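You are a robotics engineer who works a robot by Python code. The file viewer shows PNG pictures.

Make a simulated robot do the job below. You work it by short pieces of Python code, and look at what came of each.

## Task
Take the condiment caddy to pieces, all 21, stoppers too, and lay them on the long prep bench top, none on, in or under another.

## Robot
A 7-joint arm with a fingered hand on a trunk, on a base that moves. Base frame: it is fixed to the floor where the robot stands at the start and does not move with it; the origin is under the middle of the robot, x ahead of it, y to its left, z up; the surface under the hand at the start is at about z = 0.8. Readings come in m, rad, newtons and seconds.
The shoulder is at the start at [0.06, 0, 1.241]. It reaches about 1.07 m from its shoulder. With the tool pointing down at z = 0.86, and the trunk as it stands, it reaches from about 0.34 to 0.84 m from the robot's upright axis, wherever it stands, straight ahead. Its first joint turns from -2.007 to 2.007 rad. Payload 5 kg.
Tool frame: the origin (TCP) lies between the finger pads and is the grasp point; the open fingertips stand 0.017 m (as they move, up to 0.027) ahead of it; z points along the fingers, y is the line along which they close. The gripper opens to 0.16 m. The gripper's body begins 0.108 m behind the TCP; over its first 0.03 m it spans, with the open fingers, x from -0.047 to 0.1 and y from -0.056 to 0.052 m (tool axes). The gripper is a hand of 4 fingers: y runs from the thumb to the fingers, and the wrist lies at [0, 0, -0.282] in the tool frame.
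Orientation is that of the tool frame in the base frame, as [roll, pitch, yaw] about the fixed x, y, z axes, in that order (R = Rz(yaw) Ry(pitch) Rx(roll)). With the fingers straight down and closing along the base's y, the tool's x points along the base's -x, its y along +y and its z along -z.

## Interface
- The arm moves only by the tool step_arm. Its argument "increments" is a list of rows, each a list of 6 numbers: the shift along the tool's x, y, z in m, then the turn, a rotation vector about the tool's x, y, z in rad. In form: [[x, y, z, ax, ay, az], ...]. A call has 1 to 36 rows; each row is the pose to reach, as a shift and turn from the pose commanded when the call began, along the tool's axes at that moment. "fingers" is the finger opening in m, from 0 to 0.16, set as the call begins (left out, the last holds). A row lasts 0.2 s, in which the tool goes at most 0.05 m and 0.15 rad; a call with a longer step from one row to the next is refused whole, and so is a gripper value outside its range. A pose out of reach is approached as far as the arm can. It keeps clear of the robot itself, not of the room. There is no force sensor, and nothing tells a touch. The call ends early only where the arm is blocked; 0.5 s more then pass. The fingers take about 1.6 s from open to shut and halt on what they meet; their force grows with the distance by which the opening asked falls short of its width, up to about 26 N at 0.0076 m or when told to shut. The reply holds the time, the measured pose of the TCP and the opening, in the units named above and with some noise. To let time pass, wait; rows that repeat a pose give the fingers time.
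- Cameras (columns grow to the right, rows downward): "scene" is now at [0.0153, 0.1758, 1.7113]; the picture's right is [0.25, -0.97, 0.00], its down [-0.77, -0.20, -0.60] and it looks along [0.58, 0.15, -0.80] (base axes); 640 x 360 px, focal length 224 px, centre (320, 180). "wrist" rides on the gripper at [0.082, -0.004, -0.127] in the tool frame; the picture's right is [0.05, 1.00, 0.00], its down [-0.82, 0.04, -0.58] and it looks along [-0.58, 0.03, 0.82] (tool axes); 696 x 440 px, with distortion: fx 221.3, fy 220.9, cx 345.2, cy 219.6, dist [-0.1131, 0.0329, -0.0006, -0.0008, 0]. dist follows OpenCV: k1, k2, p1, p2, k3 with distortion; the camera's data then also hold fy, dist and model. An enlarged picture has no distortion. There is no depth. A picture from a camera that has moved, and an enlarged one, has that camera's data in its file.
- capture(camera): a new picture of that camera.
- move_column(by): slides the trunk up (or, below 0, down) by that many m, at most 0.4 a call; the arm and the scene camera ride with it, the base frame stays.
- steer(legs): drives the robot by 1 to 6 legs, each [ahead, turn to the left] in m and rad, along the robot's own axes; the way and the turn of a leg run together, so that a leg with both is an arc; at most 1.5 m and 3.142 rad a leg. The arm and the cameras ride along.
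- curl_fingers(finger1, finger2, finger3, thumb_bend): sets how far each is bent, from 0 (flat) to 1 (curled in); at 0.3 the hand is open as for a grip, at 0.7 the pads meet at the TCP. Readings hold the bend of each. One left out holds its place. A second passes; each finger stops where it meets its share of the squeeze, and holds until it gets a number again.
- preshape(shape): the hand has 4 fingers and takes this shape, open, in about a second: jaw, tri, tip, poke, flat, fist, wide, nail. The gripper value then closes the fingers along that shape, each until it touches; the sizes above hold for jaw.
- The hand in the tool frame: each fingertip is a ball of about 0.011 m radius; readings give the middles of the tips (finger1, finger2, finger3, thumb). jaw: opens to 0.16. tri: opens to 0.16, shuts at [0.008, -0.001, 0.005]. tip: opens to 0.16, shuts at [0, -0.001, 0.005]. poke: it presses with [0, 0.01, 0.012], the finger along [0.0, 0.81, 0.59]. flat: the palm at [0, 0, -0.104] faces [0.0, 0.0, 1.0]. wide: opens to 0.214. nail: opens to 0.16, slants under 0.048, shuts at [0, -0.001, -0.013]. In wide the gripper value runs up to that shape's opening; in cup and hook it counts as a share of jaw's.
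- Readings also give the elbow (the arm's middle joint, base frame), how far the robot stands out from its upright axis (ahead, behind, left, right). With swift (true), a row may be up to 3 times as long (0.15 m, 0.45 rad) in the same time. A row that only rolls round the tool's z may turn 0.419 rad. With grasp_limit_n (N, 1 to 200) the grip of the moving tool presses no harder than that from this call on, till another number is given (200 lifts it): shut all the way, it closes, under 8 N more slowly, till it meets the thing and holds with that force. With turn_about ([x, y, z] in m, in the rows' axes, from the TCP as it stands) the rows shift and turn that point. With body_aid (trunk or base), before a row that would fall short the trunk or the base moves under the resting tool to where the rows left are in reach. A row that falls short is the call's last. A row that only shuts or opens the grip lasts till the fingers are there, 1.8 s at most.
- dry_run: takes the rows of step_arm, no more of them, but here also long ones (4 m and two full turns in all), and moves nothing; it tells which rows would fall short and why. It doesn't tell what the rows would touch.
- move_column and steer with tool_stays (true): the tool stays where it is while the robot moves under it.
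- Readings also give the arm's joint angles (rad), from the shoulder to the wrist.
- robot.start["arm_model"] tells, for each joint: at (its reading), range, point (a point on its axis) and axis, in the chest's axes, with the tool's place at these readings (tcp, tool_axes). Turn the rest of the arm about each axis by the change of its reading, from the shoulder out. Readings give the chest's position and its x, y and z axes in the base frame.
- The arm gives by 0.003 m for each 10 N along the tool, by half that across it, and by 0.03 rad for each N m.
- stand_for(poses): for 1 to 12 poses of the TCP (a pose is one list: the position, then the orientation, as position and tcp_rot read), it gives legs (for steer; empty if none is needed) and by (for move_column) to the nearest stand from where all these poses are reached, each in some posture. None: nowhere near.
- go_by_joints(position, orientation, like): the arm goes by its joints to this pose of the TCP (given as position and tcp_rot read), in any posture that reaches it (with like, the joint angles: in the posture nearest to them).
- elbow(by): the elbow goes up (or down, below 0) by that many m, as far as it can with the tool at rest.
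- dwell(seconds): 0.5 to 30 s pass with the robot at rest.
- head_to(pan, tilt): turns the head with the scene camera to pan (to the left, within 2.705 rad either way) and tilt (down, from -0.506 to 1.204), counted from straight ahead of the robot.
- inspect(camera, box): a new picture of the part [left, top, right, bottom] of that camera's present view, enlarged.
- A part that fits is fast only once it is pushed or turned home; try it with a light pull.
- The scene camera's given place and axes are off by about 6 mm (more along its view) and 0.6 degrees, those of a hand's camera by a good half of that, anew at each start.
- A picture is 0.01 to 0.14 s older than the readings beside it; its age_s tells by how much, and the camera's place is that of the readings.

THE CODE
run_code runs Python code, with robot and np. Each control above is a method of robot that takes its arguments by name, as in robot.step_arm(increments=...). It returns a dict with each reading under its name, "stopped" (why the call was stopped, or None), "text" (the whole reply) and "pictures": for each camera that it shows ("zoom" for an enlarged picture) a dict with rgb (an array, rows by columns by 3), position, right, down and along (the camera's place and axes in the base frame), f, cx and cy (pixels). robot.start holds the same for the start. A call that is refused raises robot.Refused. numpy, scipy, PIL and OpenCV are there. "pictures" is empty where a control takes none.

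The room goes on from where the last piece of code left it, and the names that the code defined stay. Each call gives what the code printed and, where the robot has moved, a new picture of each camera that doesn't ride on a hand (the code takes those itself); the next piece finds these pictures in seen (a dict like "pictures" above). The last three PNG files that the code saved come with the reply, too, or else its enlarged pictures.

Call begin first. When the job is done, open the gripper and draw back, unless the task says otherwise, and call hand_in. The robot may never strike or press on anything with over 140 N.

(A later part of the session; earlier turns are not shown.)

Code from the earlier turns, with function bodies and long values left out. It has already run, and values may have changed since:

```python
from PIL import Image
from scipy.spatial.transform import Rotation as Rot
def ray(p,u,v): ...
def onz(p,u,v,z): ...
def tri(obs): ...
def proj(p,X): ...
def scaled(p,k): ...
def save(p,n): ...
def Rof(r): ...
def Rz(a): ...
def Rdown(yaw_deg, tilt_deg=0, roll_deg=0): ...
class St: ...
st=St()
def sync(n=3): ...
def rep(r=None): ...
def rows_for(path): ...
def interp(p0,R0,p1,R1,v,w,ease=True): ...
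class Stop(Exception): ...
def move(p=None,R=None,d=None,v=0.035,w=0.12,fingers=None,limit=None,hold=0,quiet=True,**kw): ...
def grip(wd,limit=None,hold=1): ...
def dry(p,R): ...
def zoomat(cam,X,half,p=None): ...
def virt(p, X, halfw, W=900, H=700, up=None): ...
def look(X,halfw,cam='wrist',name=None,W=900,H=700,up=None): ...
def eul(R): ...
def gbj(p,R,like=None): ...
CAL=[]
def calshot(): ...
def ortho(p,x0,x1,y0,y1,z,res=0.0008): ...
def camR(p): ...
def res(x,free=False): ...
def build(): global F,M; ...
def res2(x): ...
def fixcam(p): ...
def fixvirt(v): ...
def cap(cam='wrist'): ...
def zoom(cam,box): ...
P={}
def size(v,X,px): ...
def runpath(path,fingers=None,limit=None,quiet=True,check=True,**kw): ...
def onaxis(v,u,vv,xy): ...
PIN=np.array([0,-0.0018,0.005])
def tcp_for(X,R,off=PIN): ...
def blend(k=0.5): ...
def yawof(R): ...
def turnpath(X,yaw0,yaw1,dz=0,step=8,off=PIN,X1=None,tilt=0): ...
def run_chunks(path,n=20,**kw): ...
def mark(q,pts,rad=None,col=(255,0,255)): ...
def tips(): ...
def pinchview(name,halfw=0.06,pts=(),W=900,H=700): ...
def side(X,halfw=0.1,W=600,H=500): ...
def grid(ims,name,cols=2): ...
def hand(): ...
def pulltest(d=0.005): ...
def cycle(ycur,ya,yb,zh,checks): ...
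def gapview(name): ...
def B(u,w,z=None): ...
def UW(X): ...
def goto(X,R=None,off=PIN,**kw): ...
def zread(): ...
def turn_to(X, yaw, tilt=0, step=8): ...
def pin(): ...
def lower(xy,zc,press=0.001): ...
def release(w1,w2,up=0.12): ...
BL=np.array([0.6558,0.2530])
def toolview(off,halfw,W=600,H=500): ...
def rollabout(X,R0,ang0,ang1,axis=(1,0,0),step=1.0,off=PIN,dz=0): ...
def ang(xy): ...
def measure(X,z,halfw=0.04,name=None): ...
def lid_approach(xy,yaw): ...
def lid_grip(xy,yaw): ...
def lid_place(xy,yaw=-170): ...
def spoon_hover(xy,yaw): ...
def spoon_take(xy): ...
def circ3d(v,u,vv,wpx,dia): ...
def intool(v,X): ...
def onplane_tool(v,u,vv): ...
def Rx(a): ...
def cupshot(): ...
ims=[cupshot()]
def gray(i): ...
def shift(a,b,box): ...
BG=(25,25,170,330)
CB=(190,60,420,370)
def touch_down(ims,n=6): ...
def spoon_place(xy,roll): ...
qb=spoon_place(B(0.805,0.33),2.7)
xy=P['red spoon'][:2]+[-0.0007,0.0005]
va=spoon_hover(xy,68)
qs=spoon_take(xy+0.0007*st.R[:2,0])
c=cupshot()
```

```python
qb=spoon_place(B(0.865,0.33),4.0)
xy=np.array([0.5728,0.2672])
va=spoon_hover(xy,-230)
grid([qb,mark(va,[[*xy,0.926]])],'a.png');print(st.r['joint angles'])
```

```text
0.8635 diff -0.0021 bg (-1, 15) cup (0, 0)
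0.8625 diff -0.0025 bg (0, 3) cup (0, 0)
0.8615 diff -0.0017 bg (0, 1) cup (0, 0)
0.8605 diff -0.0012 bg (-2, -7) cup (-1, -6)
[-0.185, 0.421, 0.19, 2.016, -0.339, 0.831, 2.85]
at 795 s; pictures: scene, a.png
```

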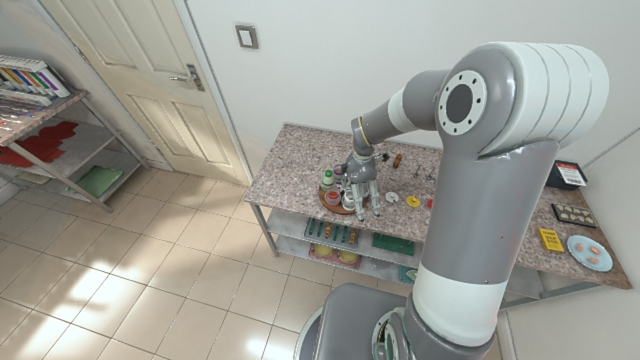

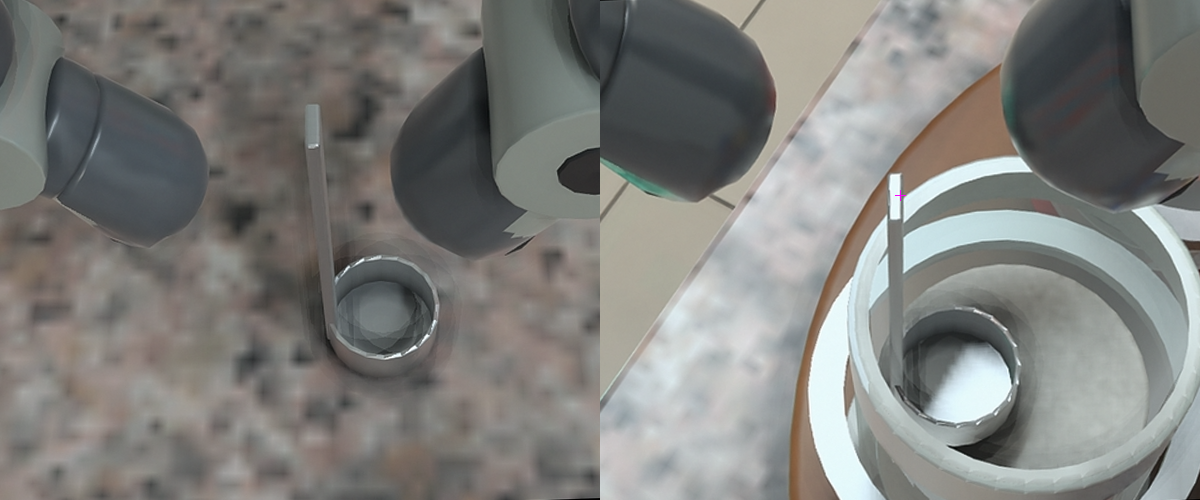

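```python
qs=spoon_take(xy);grid(qs,'a.png')
c=cupshot();print(shift(ims[0],c,CB));Image.fromarray(np.hstack([ims[0],c])).save('b.png')
```

```text
shape tip w 0.0 bend [0.19, 0.71, 0.23, 0.7] tips [[0.0294, 0.1014, 0.0019], [-0.0001, 0.0077, 0.0059], [-0.0299, 0.1001, 0.0019], [-0.0005, -0.0126, 0.0045]]
shape tip w 0.0 bend [0.19, 0.71, 0.27, 0.7] tips [[0.0294, 0.1014, 0.0019], [-0.0001, 0.0077, 0.0059], [-0.0304, 0.093, 0.0052], [-0.0005, -0.0126, 0.0045]]
(-18, 18)
at 804 s; pictures: scene, a.png, b.png
```

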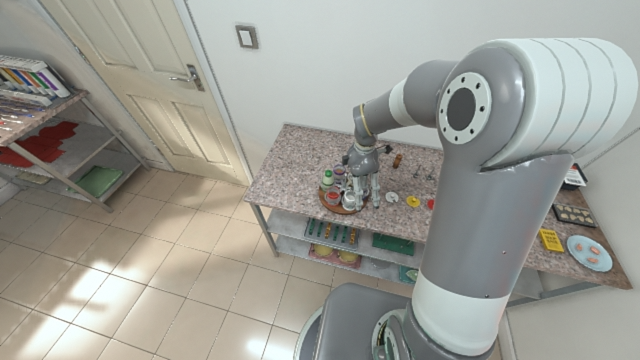

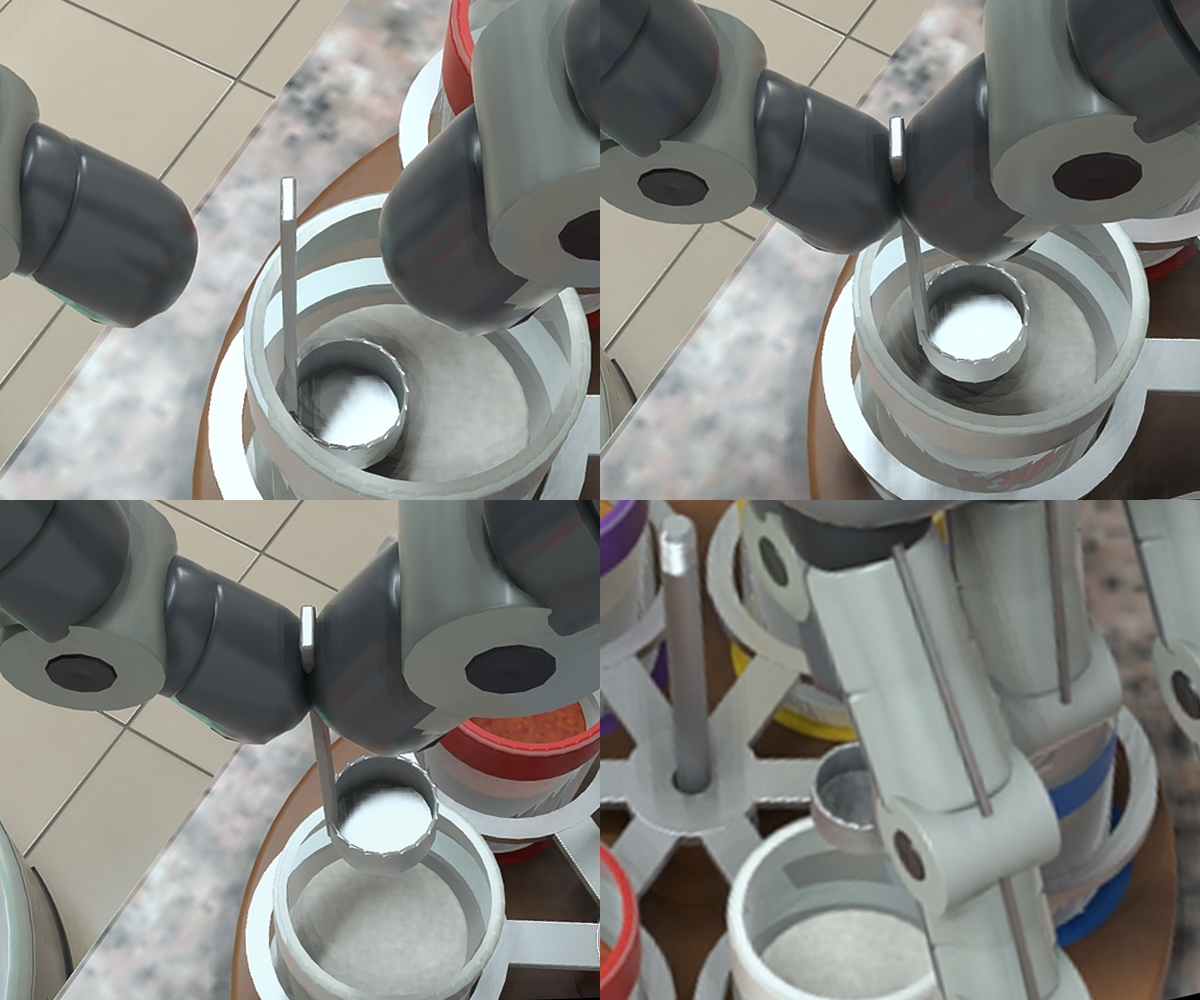

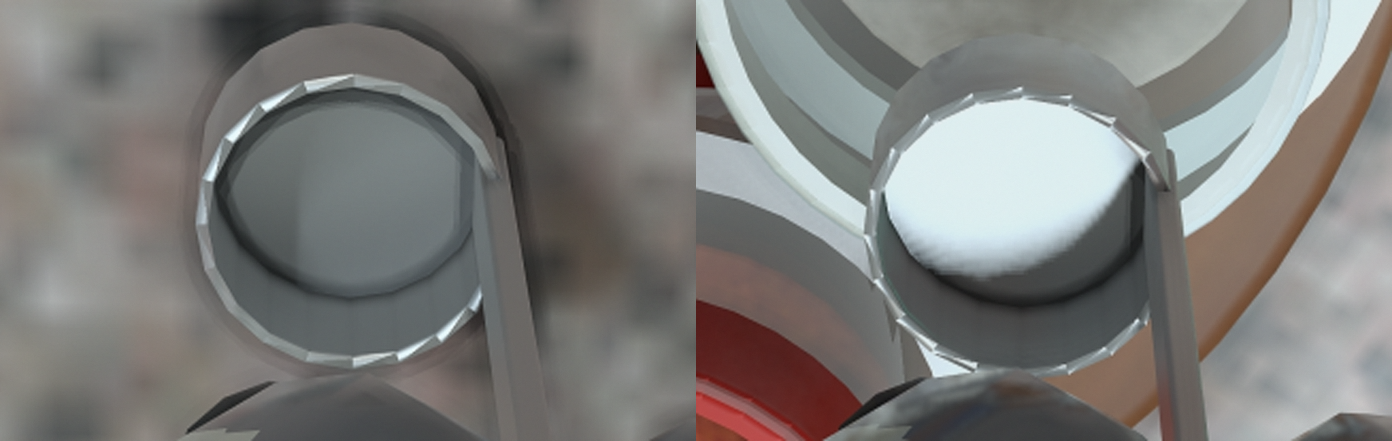

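```python
qb=spoon_place(B(0.925,0.31),3.6)
turn_to([0.58,0.18,1.12],10,-20)
grip(0.028,hold=2)
ims2=[]
for b in (0.6,0.7,0.76,0.82,0.9,1.0):
    st.r=robot.curl_fingers(finger3=b);st.r=robot.dwell(seconds=0.7);print(b,end=' ');hand()
    ims2.append(look(st.p-0.05*st.R[:,2],0.12,cam='scene',W=500,H=400))
grid(ims2,'a.png',3);save(qb,'b.png')
grip(0.028,hold=3);hand()
```

```text
0.8643 diff -0.0003 bg (0, 3) cup (0, 0)
0.8633 diff -0.001 bg (0, 0) cup (0, 0)
0.8623 diff -0.0015 bg (0, 2) cup (0, 0)
0.8613 diff -0.0005 bg (0, 0) cup (0, 0)
0.8603 diff 0.0001 bg (-1, 2) cup (-1, 2)
0.6 shape fingers w 0.1399 bend [0.01, 0.63, 0.47, 0.63] tips [[0.03, 0.1242, -0.0141], [0.0001, 0.0254, 0.0076], [-0.0296, 0.0534, 0.0142], [0.0001, -0.0267, 0.0039]]
0.7 shape fingers w 0.1398 bend [0.01, 0.63, 0.7, 0.63] tips [[0.03, 0.1242, -0.0141], [0.0001, 0.0254, 0.0076], [-0.0305, 0.01, 0.006], [0.0001, -0.0267, 0.0039]]
0.76 shape fingers w 0.1398 bend [0.01, 0.63, 0.76, 0.63] tips [[0.03, 0.1242, -0.0141], [0.0001, 0.0254, 0.0076], [-0.0299, -0.0028, -0.0034], [0.0001, -0.0267, 0.0039]]
0.82 shape fingers w 0.1399 bend [0.01, 0.63, 0.82, 0.63] tips [[0.03, 0.1242, -0.0141], [0.0001, 0.0254, 0.0076], [-0.0295, -0.0113, -0.0138], [0.0001, -0.0267, 0.0039]]
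0.9 shape fingers w 0.1399 bend [0.01, 0.63, 0.9, 0.63] tips [[0.03, 0.1242, -0.0141], [0.0001, 0.0254, 0.0076], [-0.0306, -0.0216, -0.0302], [0.0001, -0.0267, 0.0039]]
1.0 shape fingers w 0.1399 bend [0.01, 0.63, 1.0, 0.63] tips [[0.03, 0.1242, -0.0141], [0.0001, 0.0254, 0.0076], [-0.0304, -0.0256, -0.0515], [0.0001, -0.0267, 0.0039]]
shape tip w 0.0271 bend [0.01, 0.63, 0.03, 0.63] tips [[0.03, 0.1242, -0.0141], [0.0001, 0.0254, 0.0076], [-0.0307, 0.1225, -0.0132], [0.0001, -0.0267, 0.0039]]
at 844 s; pictures: scene, a.png, b.png
```

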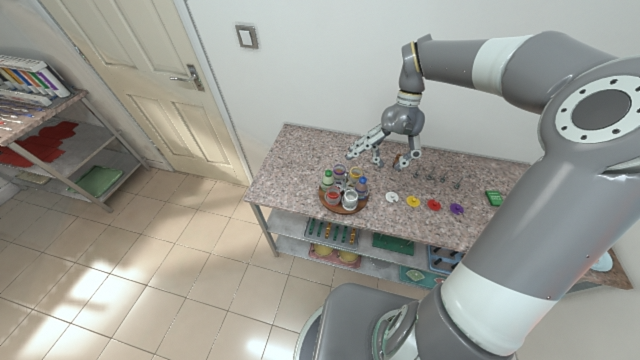

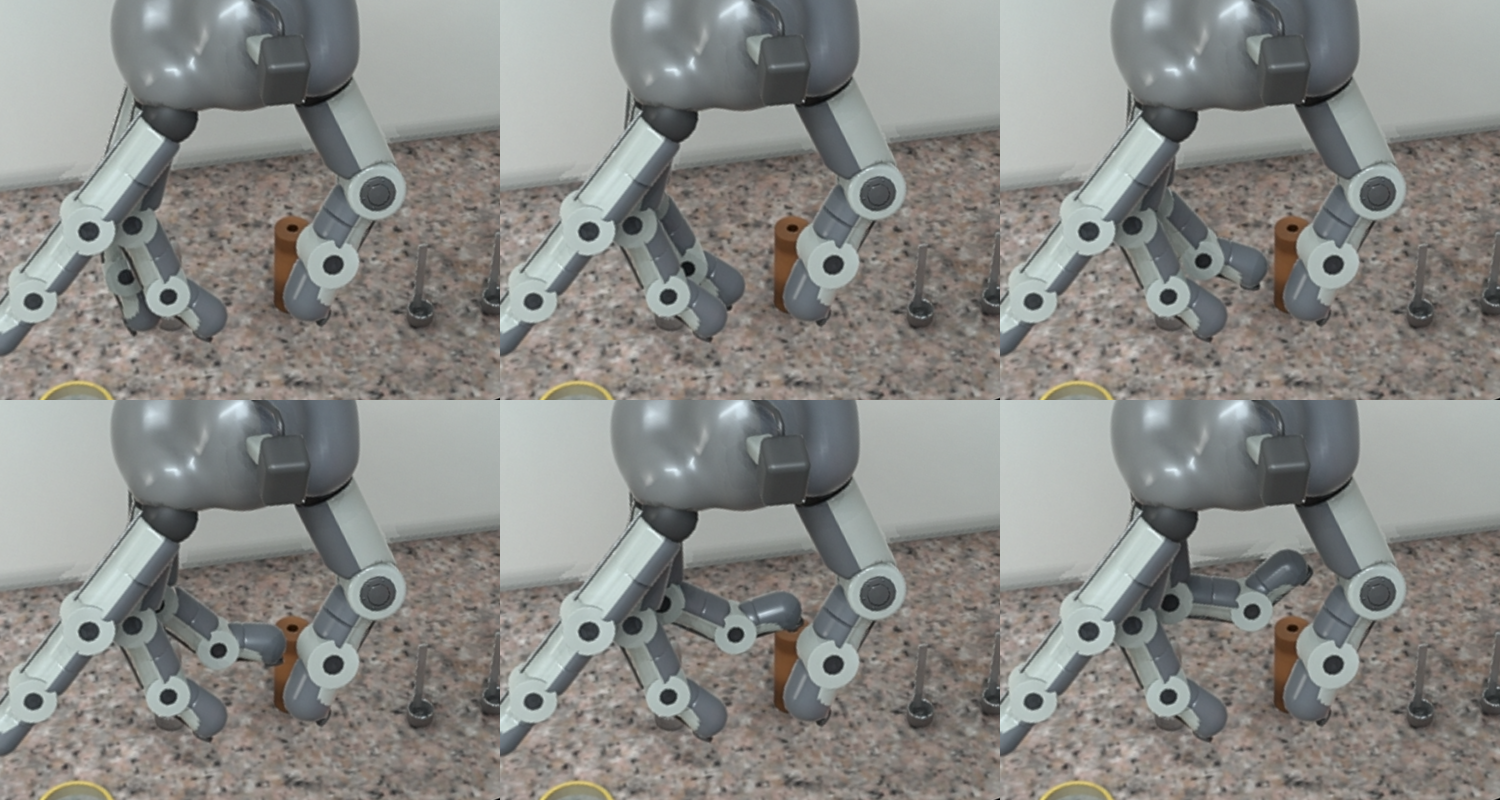

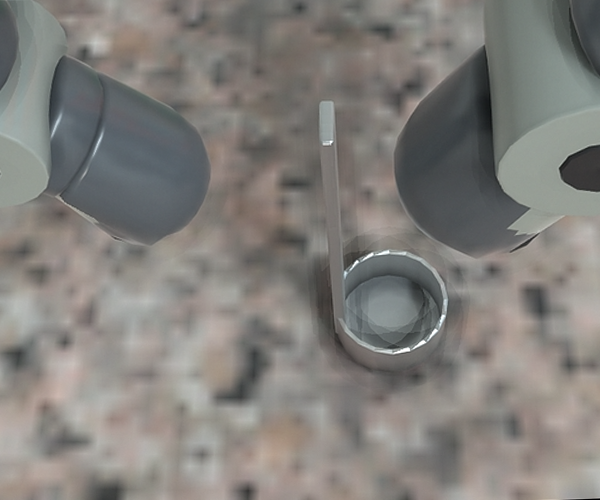

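```python
grip(0.046)
turn_to([*BL,1.04],-80,0);turn_to([*BL,0.975],-80,0);blend(0.6)
va=look([*BL,0.925],0.04,W=600,H=500)
turn_to([*BL,0.975],-80,-22);blend(0.5)
vb=look([*BL,0.925],0.04,W=600,H=500)
grid([mark(va,[[*BL,0.9424],[*BL,0.927]]),mark(vb,[[*BL,0.9424],[*BL,0.927]])],'a.png');print(st.r['joint angles'])
```

```text
[0.492, 0.627, 0.7, 1.831, -0.246, 0.892, -0.127]
at 852 s; pictures: scene, a.png
```

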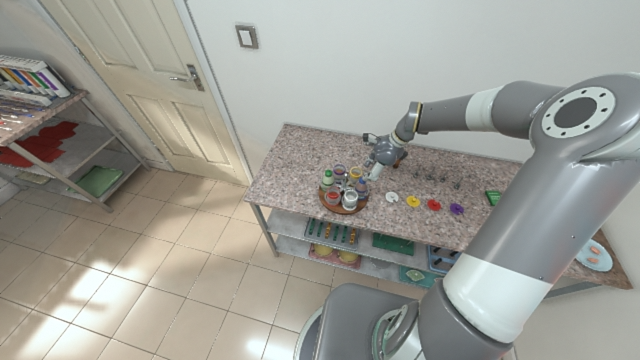

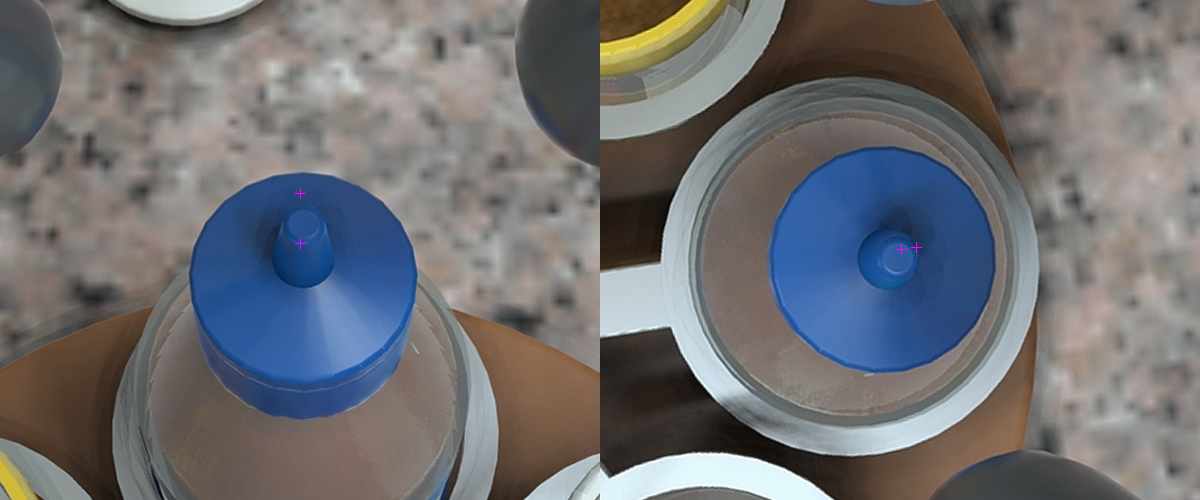

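```python
a=onz(va,303,224,0.9424);b=onz(vb,297,259,0.9424);print(a,b);BL=(a+b)[:2]/2
goto([*BL,0.9195],v=0.012);blend(0.3)
grip(0.0,limit=200,hold=4);hand()
st.r=robot.curl_fingers(finger1=0,finger3=0.73);st.r=robot.dwell(seconds=1.5);hand();rep()
qa=toolview([0,0,0.015],0.06)
grid([qa,side([*BL,0.89],0.08)],'a.png')
```

```text
[0.6547 0.257  0.9424] [0.6543 0.2554 0.9424]
shape tip w 0.0253 bend [0.23, 0.65, 0.17, 0.63] tips [[0.0298, 0.1008, 0.0022], [0.0006, 0.0206, 0.0058], [-0.0298, 0.1047, -0.0003], [-0.0004, -0.0249, 0.0034]]
shape fingers w 0.1417 bend [0.0, 0.65, 0.41, 0.63] tips [[0.0303, 0.126, -0.0159], [0.0006, 0.0206, 0.0058], [-0.03, 0.0634, 0.0165], [-0.0004, -0.0249, 0.0034]]
t=859 pos [0.6571 0.2539 0.9235] err mm [ 0.3 -0.5 -0.5] rot err deg [-0.1 -0.  -0. ] w 0.1417 stopped None
at 859 s; pictures: scene, a.png
```

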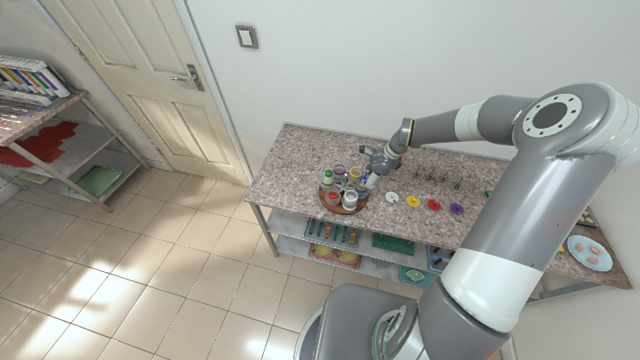

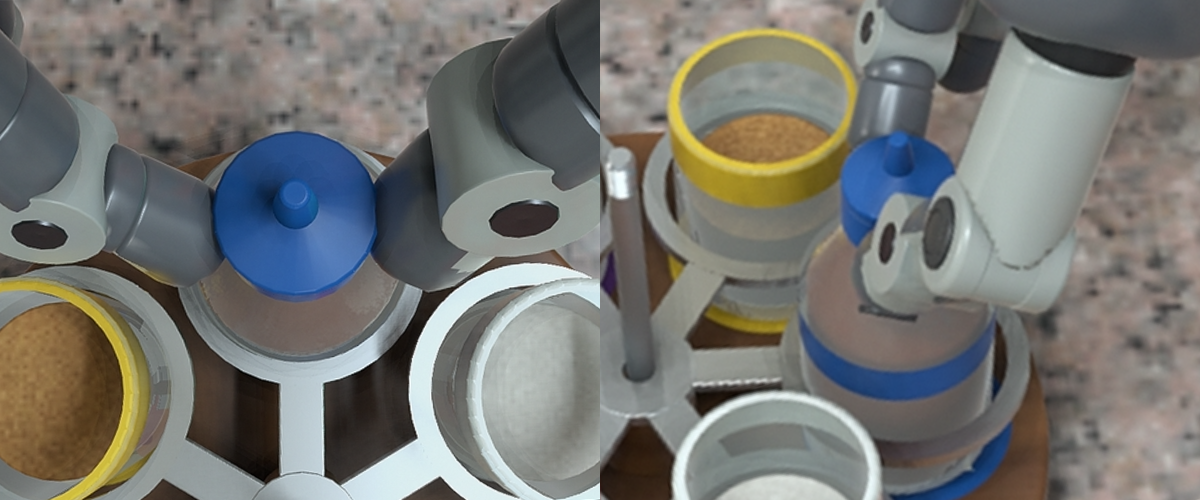

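```python
for i in range(3):
    st.r=robot.curl_fingers(finger3=0.73);st.r=robot.dwell(seconds=1);hand()
    if st.r['bend'][2]>0.71:break
rep()
qa=toolview([0,0,0.015],0.06)
grid([qa,side([*BL,0.89],0.08)],'a.png')
```

```text
shape fingers w 0.1424 bend [0.0, 0.65, 0.56, 0.63] tips [[0.0301, 0.1277, -0.0158], [0.0006, 0.0206, 0.0058], [-0.03, 0.0324, 0.0167], [0.0, -0.0277, 0.0041]]
shape fingers w 0.1424 bend [0.0, 0.65, 0.64, 0.63] tips [[0.0301, 0.1277, -0.0158], [0.0006, 0.0206, 0.0058], [-0.0302, 0.018, 0.0119], [0.0, -0.0277, 0.0041]]
shape fingers w 0.1424 bend [0.0, 0.65, 0.7, 0.63] tips [[0.0301, 0.1277, -0.0158], [0.0006, 0.0206, 0.0058], [-0.0297, 0.0101, 0.0072], [0.0, -0.0277, 0.0041]]
t=865 pos [0.6571 0.2539 0.9235] err mm [ 0.3 -0.5 -0.5] rot err deg [-0.1 -0.  -0. ] w 0.1424 stopped None
at 866 s; pictures: scene, a.png
```

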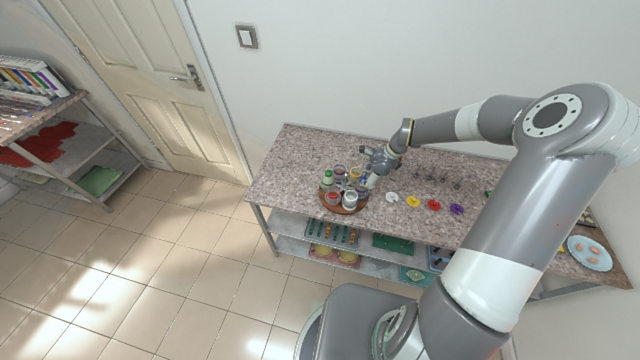

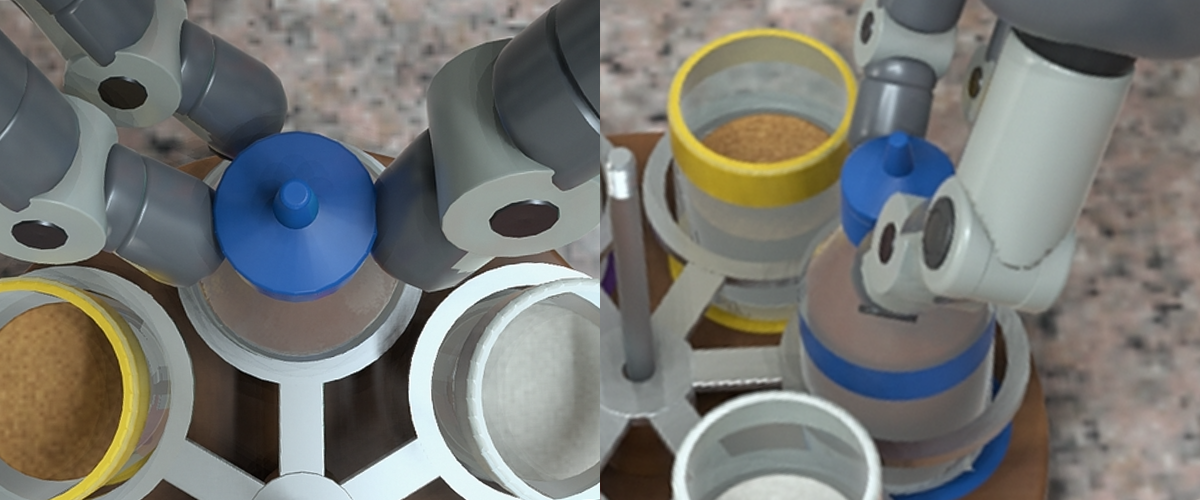

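```python
st.r=robot.curl_fingers(finger3=0.735);st.r=robot.dwell(seconds=1);hand()
def pitch(dang,off,step=1.0):
    # lean further toward finger3's side, about the tool point off
    R0=st.R.copy();X=st.p+R0@np.array(off)
    runpath(rollabout(X,R0,0,dang,axis=(0,1,0),step=step,off=np.array(off)));st.tilt-=dang
    st.r=robot.dwell(seconds=0.5)
print(np.abs(Rdown(-80,-22)@Rot.from_euler('y',np.radians(8)).as_matrix()-Rdown(-80,-30)).max())
```

```text
shape fingers w 0.1424 bend [0.0, 0.65, 0.73, 0.63] tips [[0.0301, 0.1277, -0.0158], [0.0006, 0.0206, 0.0058], [-0.0295, 0.0033, 0.0025], [0.0, -0.0277, 0.0041]]
2.220446049250313e-16
at 868 s; pictures: scene
```

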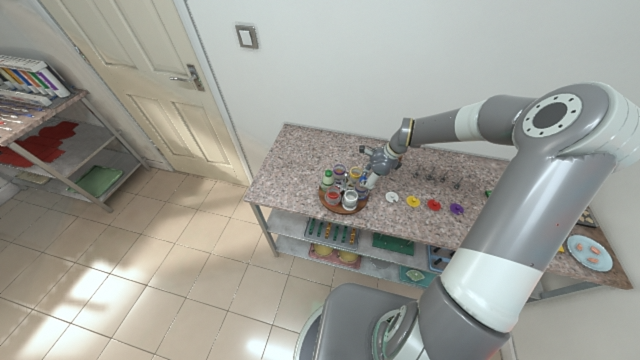

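```python
qs=[];ss=[]
def shot():
    qs.append(toolview([0,0,0.015],0.06));ss.append(side([*BL,0.89],0.08));print(st.tilt,end=' ');rep();hand()
pitch(6,PIN);shot()
pitch(6,PIN);shot()
pitch(4,PIN);move(d=[0,0,0.002],v=0.001);shot()
grid(qs+ss,'a.png',3)
```

```text
-28 t=870 pos [0.6566 0.2533 0.9233] err mm [-0.3 -0.6 -0.5] rot err deg [ 0.3 -0.1  0. ] w 0.1424 stopped None
shape fingers w 0.1424 bend [0.0, 0.65, 0.73, 0.63] tips [[0.0301, 0.1277, -0.0158], [0.0006, 0.0206, 0.0058], [-0.0295, 0.0033, 0.0025], [0.0, -0.0259, 0.0039]]
-34 t=873 pos [0.6588 0.2537 0.9241] err mm [1.9 0.2 0.6] rot err deg [-0.5 -0.   0.2] w 0.1425 stopped None
shape fingers w 0.1425 bend [0.0, 0.65, 0.73, 0.63] tips [[0.0301, 0.1277, -0.0158], [0.0006, 0.0206, 0.0058], [-0.03, 0.0027, 0.0019], [-0.0001, -0.0269, 0.0032]]
-38 t=876 pos [0.6583 0.2525 0.9256] err mm [ 1.3 -0.7  0.3] rot err deg [-0.3 -0.  -0.1] w 0.1426 stopped None
shape fingers w 0.1426 bend [0.0, 0.65, 0.74, 0.63] tips [[0.0301, 0.1277, -0.0158], [0.0006, 0.0206, 0.0058], [-0.0302, 0.0031, 0.0014], [-0.0001, -0.0269, 0.0032]]
at 876 s; pictures: scene, a.png
```

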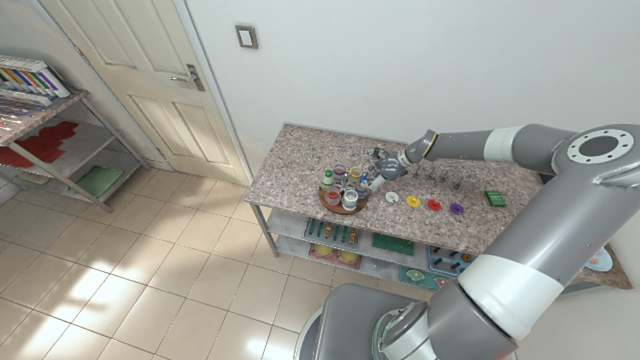

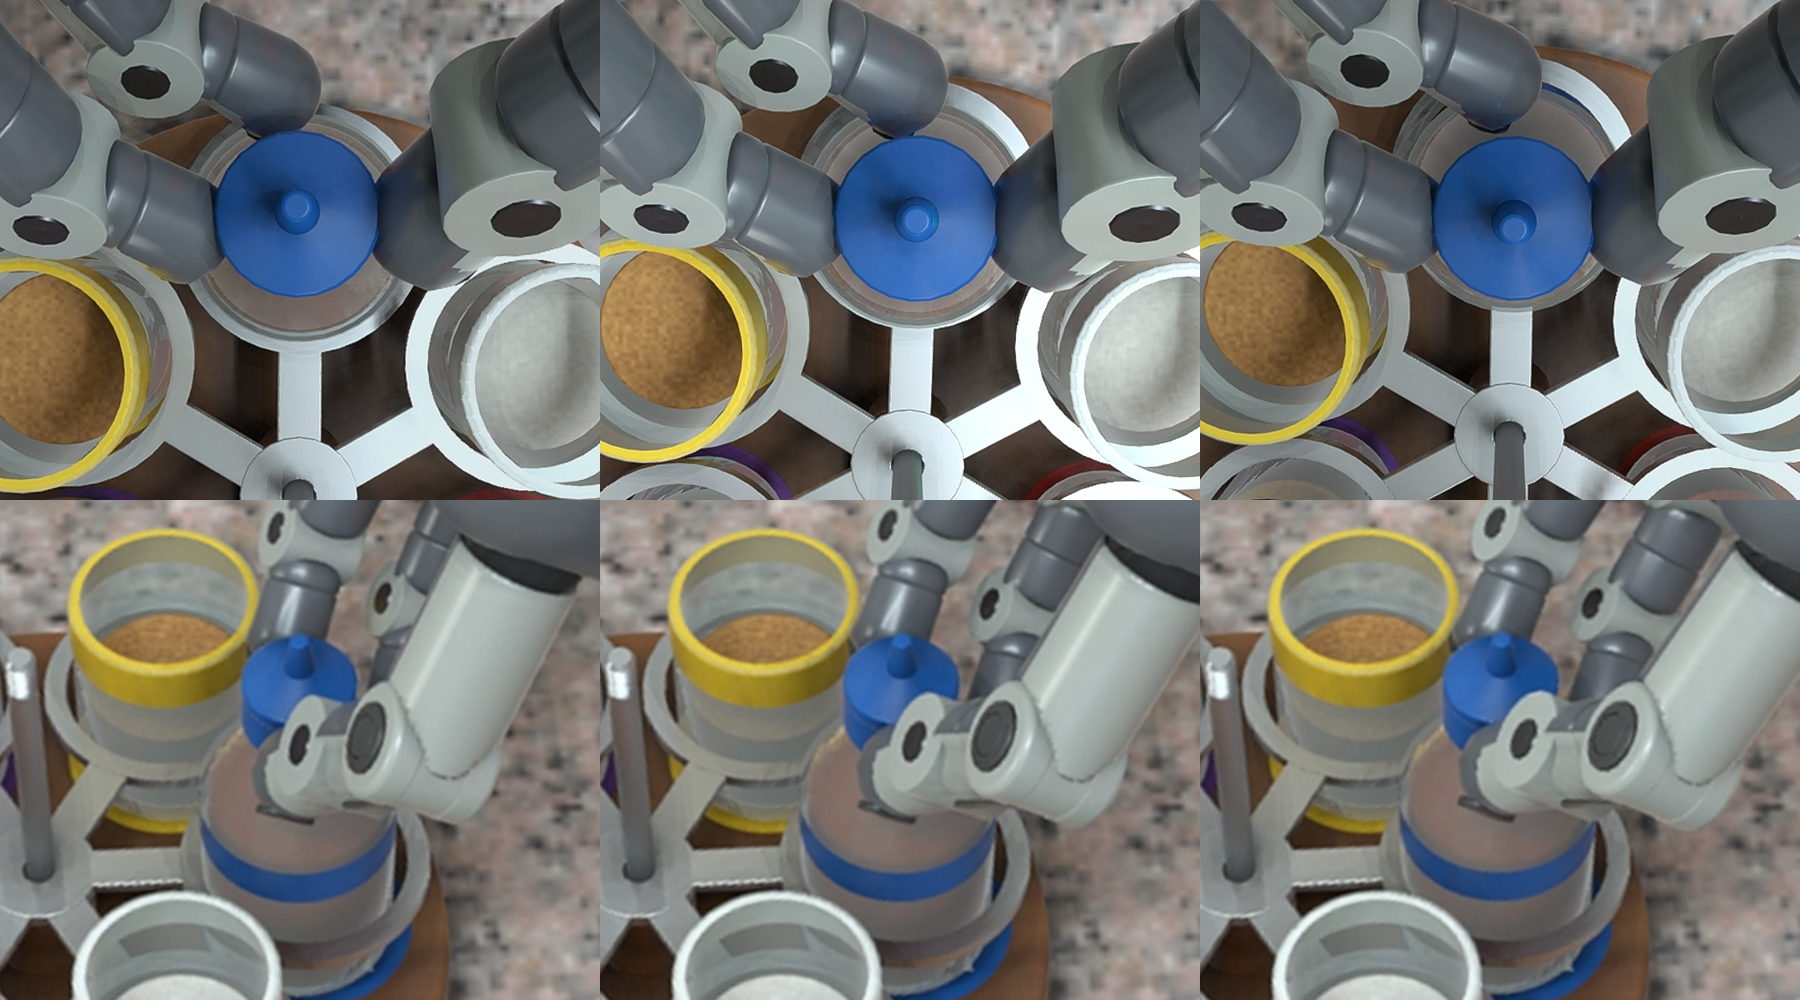

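```python
qs=[];ss=[]
for i in range(3):
    pitch(3,PIN);move(d=[0,0,0.001],v=0.001);shot()
grid(qs+ss,'a.png',3);print(st.r['joint angles'])
```

```text
-41 t=878 pos [0.6596 0.2526 0.9236] err mm [ 2.6 -0.4 -2.6] rot err deg [-0.4 -0.2  0.2] w 0.1426 stopped None
shape fingers w 0.1426 bend [0.0, 0.65, 0.74, 0.63] tips [[0.0301, 0.1277, -0.0158], [0.0006, 0.0206, 0.0058], [-0.0303, 0.0027, -0.0002], [-0.0001, -0.0269, 0.0032]]
-44 t=880 pos [0.6574 0.252  0.927 ] err mm [ 0.3 -0.8 -0. ] rot err deg [-0.2 -0.2  0.2] w 0.1424 stopped None
shape fingers w 0.1424 bend [0.0, 0.65, 0.73, 0.63] tips [[0.0301, 0.1277, -0.0158], [0.0006, 0.0206, 0.0058], [-0.0298, 0.004, 0.001], [-0.0001, -0.0269, 0.0032]]
-47 t=882 pos [0.6589 0.251  0.9287] err mm [ 1.8 -1.7  0.9] rot err deg [-0.2 -0.   0.2] w 0.1425 stopped None
shape fingers w 0.1425 bend [0.0, 0.65, 0.73, 0.63] tips [[0.0301, 0.1277, -0.0158], [0.0006, 0.0206, 0.0058], [-0.0298, 0.004, 0.001], [-0.0001, -0.0269, 0.0032]]
[0.81, 1.009, 0.906, 1.819, -0.106, 0.826, -0.461]
at 882 s; pictures: scene, a.png
```

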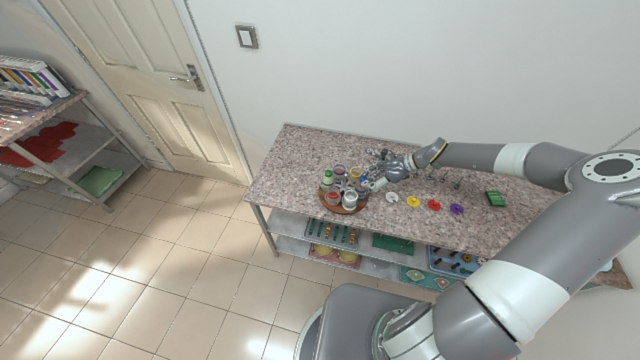

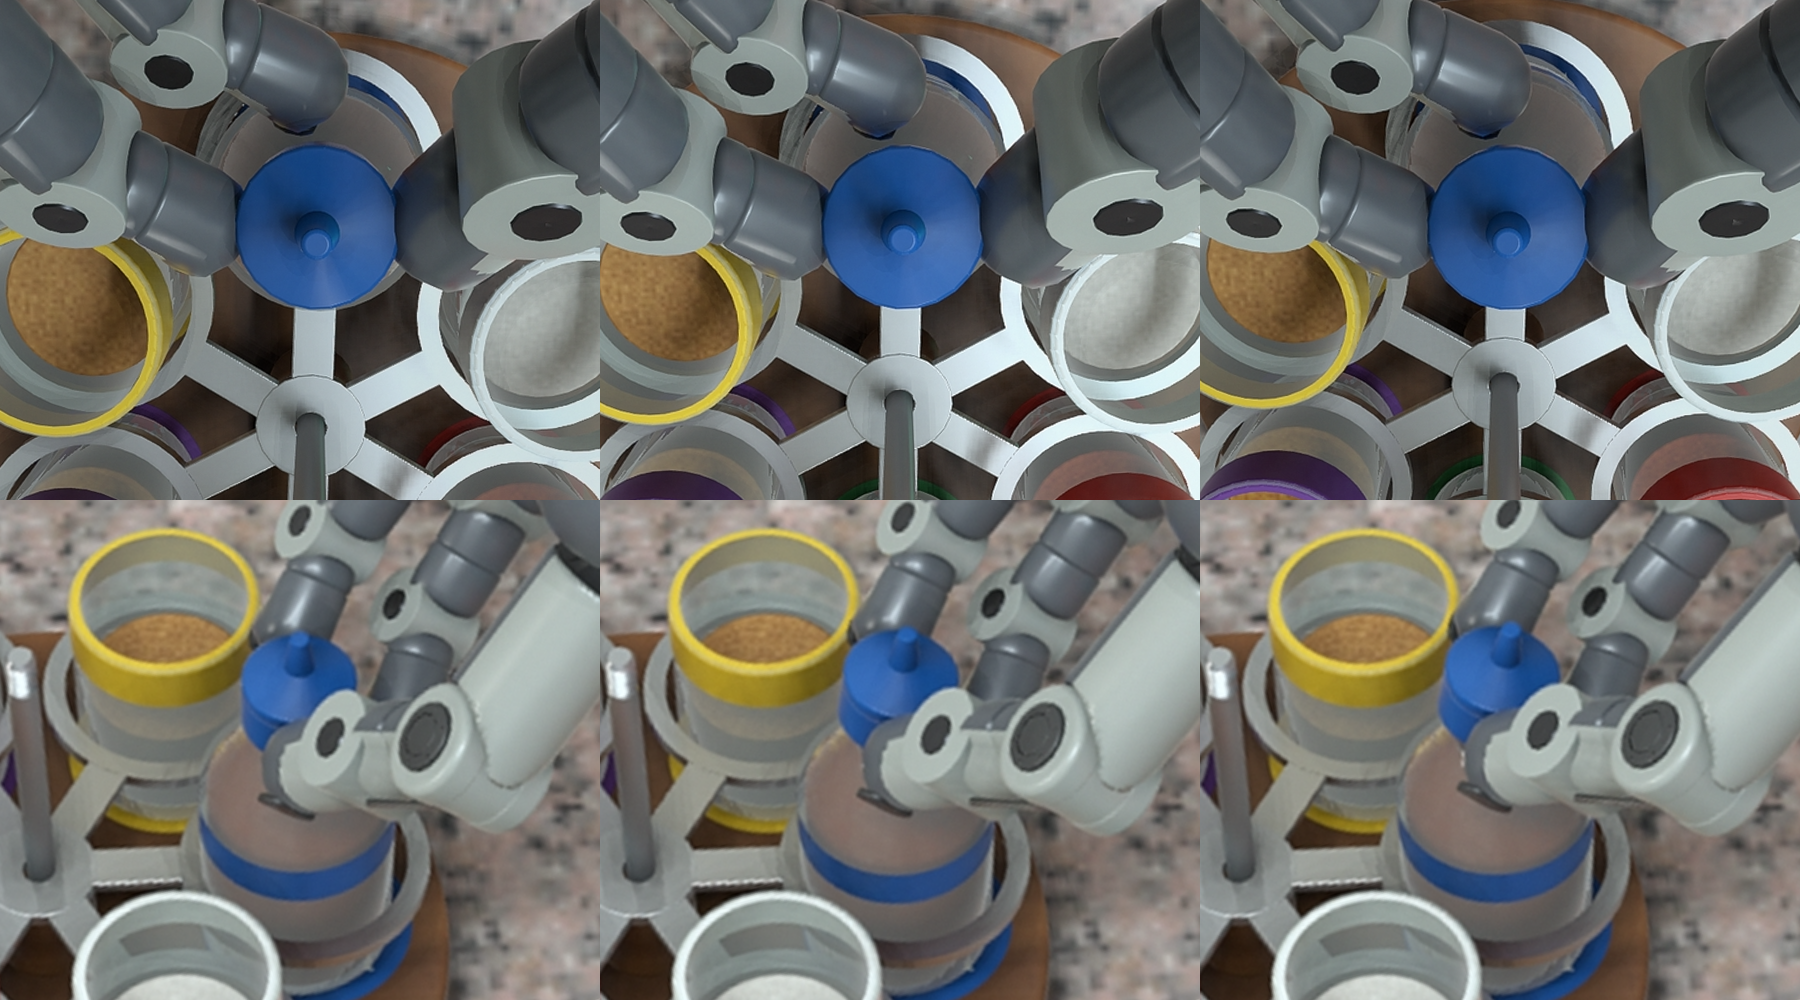

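```python
qs=[];ss=[]
R0=st.R.copy();runpath(rollabout(pin(),R0,0,-5,axis=(0,1,0),step=1.0,dz=0.005));st.tilt+=5
shot()
move(d=[0,0,0.007],v=0.0015,hold=1);shot()
grid(qs+ss,'a.png',2)
```

```text
-42 t=884 pos [0.6579 0.2543 0.9339] err mm [0.9 1.3 0.8] rot err deg [ 0.2 -0.   0.1] w 0.1423 stopped None
shape fingers w 0.1423 bend [0.0, 0.65, 0.73, 0.63] tips [[0.0301, 0.1277, -0.0158], [0.0006, 0.0206, 0.0058], [-0.0302, 0.001, 0.0034], [0.0005, -0.0262, 0.0038]]
-42 t=886 pos [0.6594 0.2532 0.9404] err mm [2.4 0.2 0.3] rot err deg [ 0.2 -0.  -0.1] w 0.1423 stopped None
shape fingers w 0.1423 bend [0.0, 0.65, 0.73, 0.63] tips [[0.0301, 0.1277, -0.0158], [0.0006, 0.0206, 0.0058], [-0.0302, 0.001, 0.0034], [0.0005, -0.0262, 0.0038]]
at 886 s; pictures: scene, a.png
```

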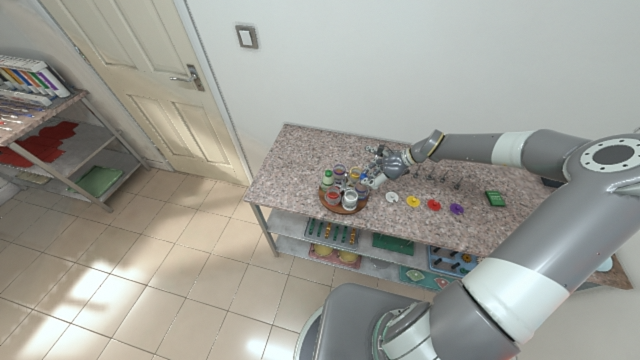

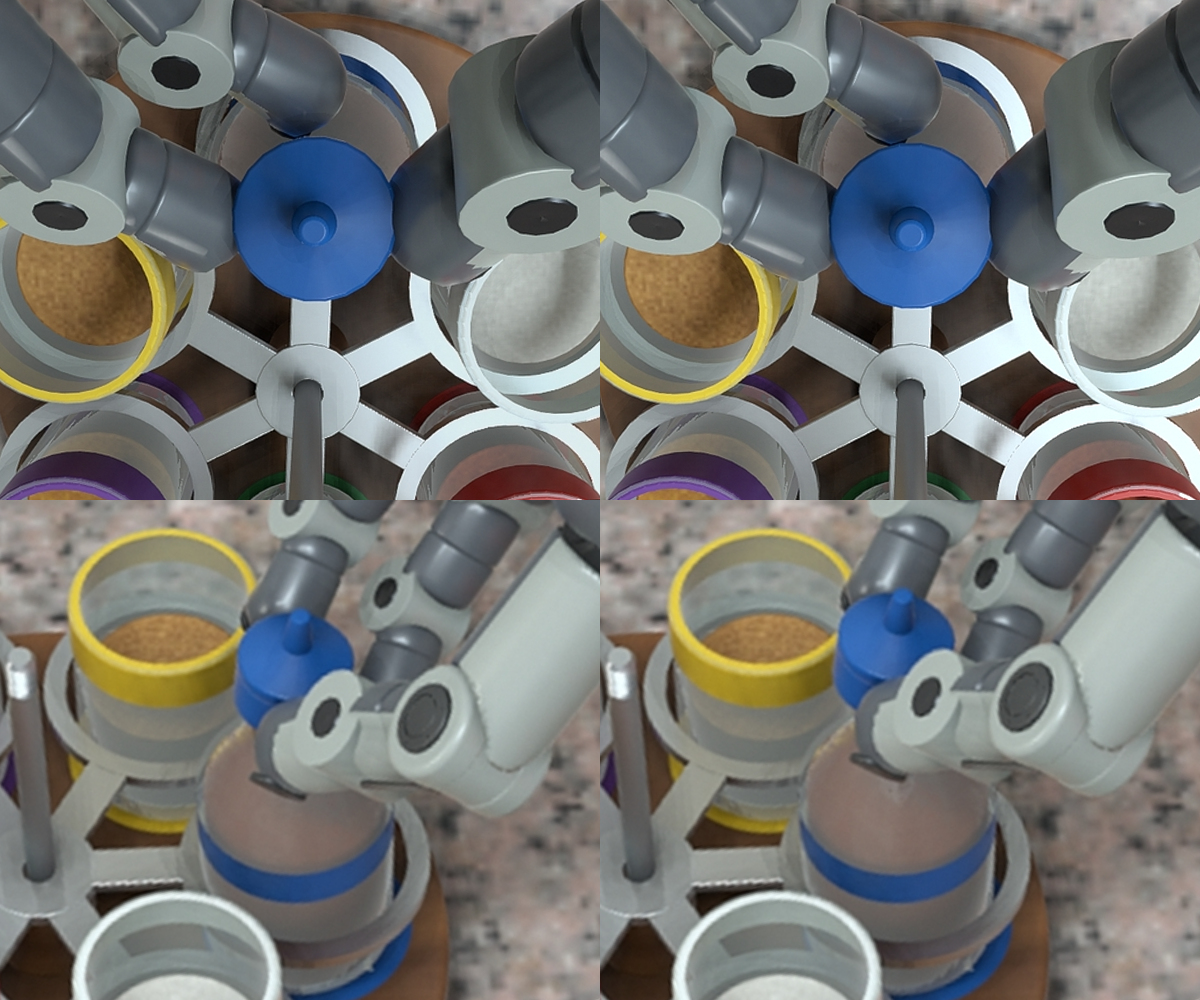

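```python
move(d=[0,0,0.012],v=0.003);move(d=[0,0,0.05],v=0.012,hold=1)
for i in range(3):
    st.r=robot.curl_fingers(finger3=1.0);hand()
    if st.r['bend'][2]>0.96:break
grid([toolview([0,0,0.005],0.04),side([*BL,0.93],0.08)],'a.png')
```

```text
shape fingers w 0.1423 bend [0.0, 0.65, 0.84, 0.63] tips [[0.0301, 0.1277, -0.0158], [0.0006, 0.0206, 0.0058], [-0.0308, -0.0203, -0.0135], [0.0005, -0.0262, 0.0038]]
shape fingers w 0.1423 bend [0.0, 0.65, 0.88, 0.63] tips [[0.0301, 0.1277, -0.0158], [0.0006, 0.0206, 0.0058], [-0.0306, -0.0238, -0.0225], [0.0005, -0.0262, 0.0038]]
shape fingers w 0.1423 bend [0.0, 0.65, 0.93, 0.63] tips [[0.0301, 0.1277, -0.0158], [0.0006, 0.0206, 0.0058], [-0.0301, -0.0259, -0.0346], [0.0005, -0.0262, 0.0038]]
at 893 s; pictures: scene, a.png
```

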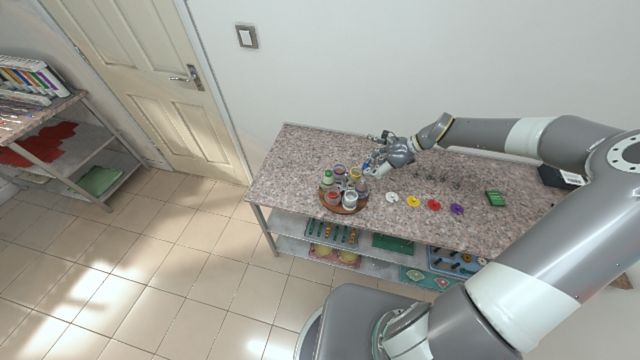

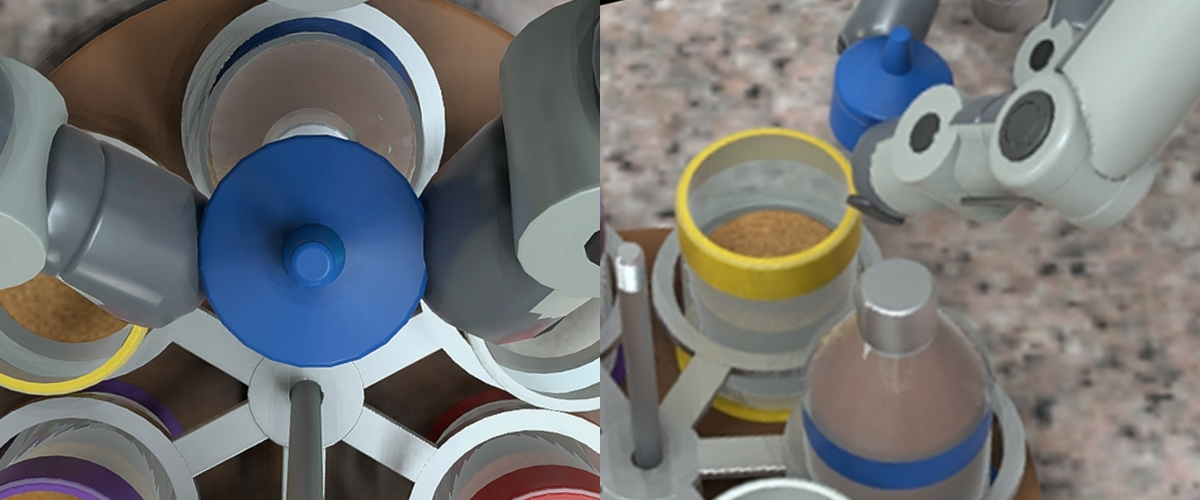

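```python
xy=B(0.99,0.07)
turn_to([*B(0.62,0.10),1.0],-80,-37);turn_to([*xy,0.92],-80,-37)
goto([*xy,0.84],v=0.015);blend(0.5);goto([*xy,0.820],v=0.006);blend(0.3);print(st.r['joint angles'])
def feel_down(n=6,step=0.0015,thr=0.0015):
    for i in range(n):
        move(d=[0,0,-step]);st.r=robot.dwell(seconds=0.5);c=cap()
        cz=(c['position']-Rof(st.r)@CAMT)[2]
        df=(st.r['position'][2]+cz)/2-st.p[2];print(round(pin()[2],4),'diff',round(df,4),end=' | ')
        if df>thr:break
    print();return df
CAMT=np.mean([p['tcp'][1].T@(fixcam(p)['position']-p['tcp'][0]) for p in CAL],0);print(CAMT)
feel_down(6)
robot.head_to(pan=-0.35,tilt=0.925)
grid([toolview([0,0,0.005],0.04),side([*xy,0.82],0.06)],'a.png');hand()
```

```text
[1.161, 1.297, 0.618, 1.08, -0.648, 1.618, -1.218]
[ 0.0775 -0.0011 -0.1251]
0.8179 diff -0.0014 | 0.8164 diff 0.0001 | 0.8149 diff 0.0009 | 0.8134 diff 0.0015 | 
shape fingers w 0.1419 bend [0.0, 0.65, 1.0, 0.63] tips [[0.0301, 0.1277, -0.0158], [0.0003, 0.0212, 0.0059], [-0.0304, -0.0249, -0.0529], [0.0005, -0.0262, 0.0038]]
at 909 s; pictures: scene, a.png
```

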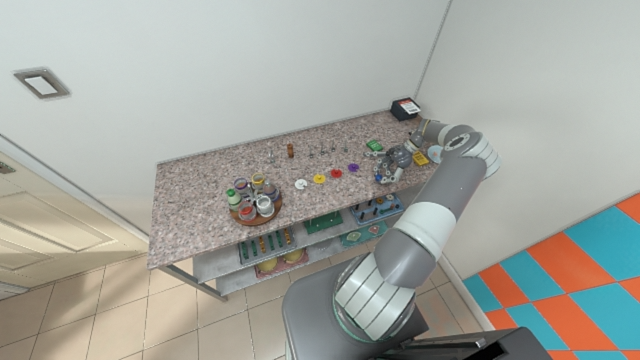

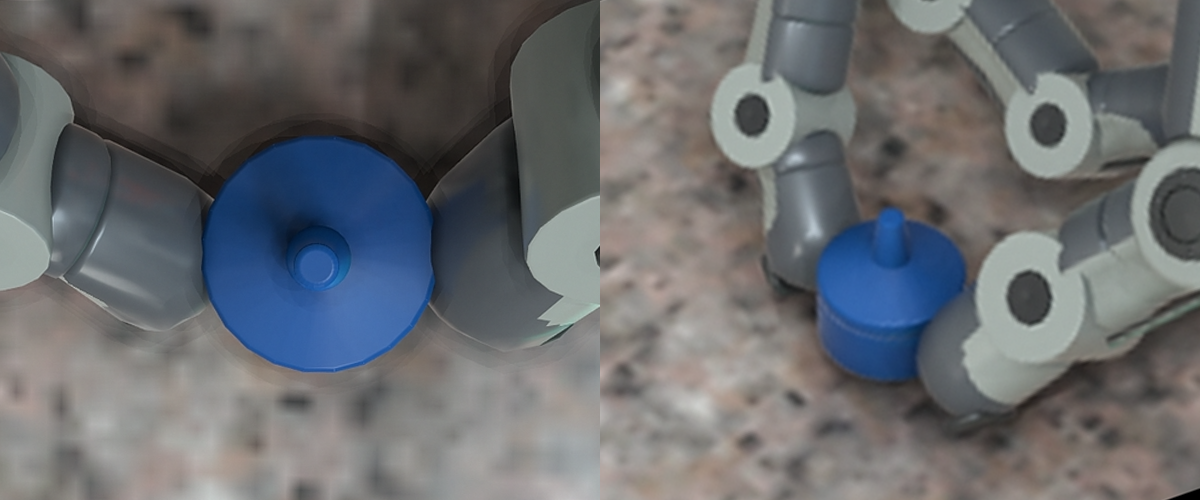

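```python
move(d=[0,0,0.002])
st.r=robot.curl_fingers(finger2=0.615,thumb_bend=0.585);st.r=robot.dwell(seconds=0.7);hand()
qa=toolview([0,0,0.005],0.04);sa=side([*xy,0.82],0.06)
grid([qa,sa],'a.png')
```

```text
shape fingers w 0.1525 bend [0.0, 0.61, 1.0, 0.56] tips [[0.0301, 0.1277, -0.0158], [0.0004, 0.0282, 0.0064], [-0.0304, -0.0249, -0.0529], [0.0005, -0.0373, 0.0029]]
at 912 s; pictures: scene, a.png
```

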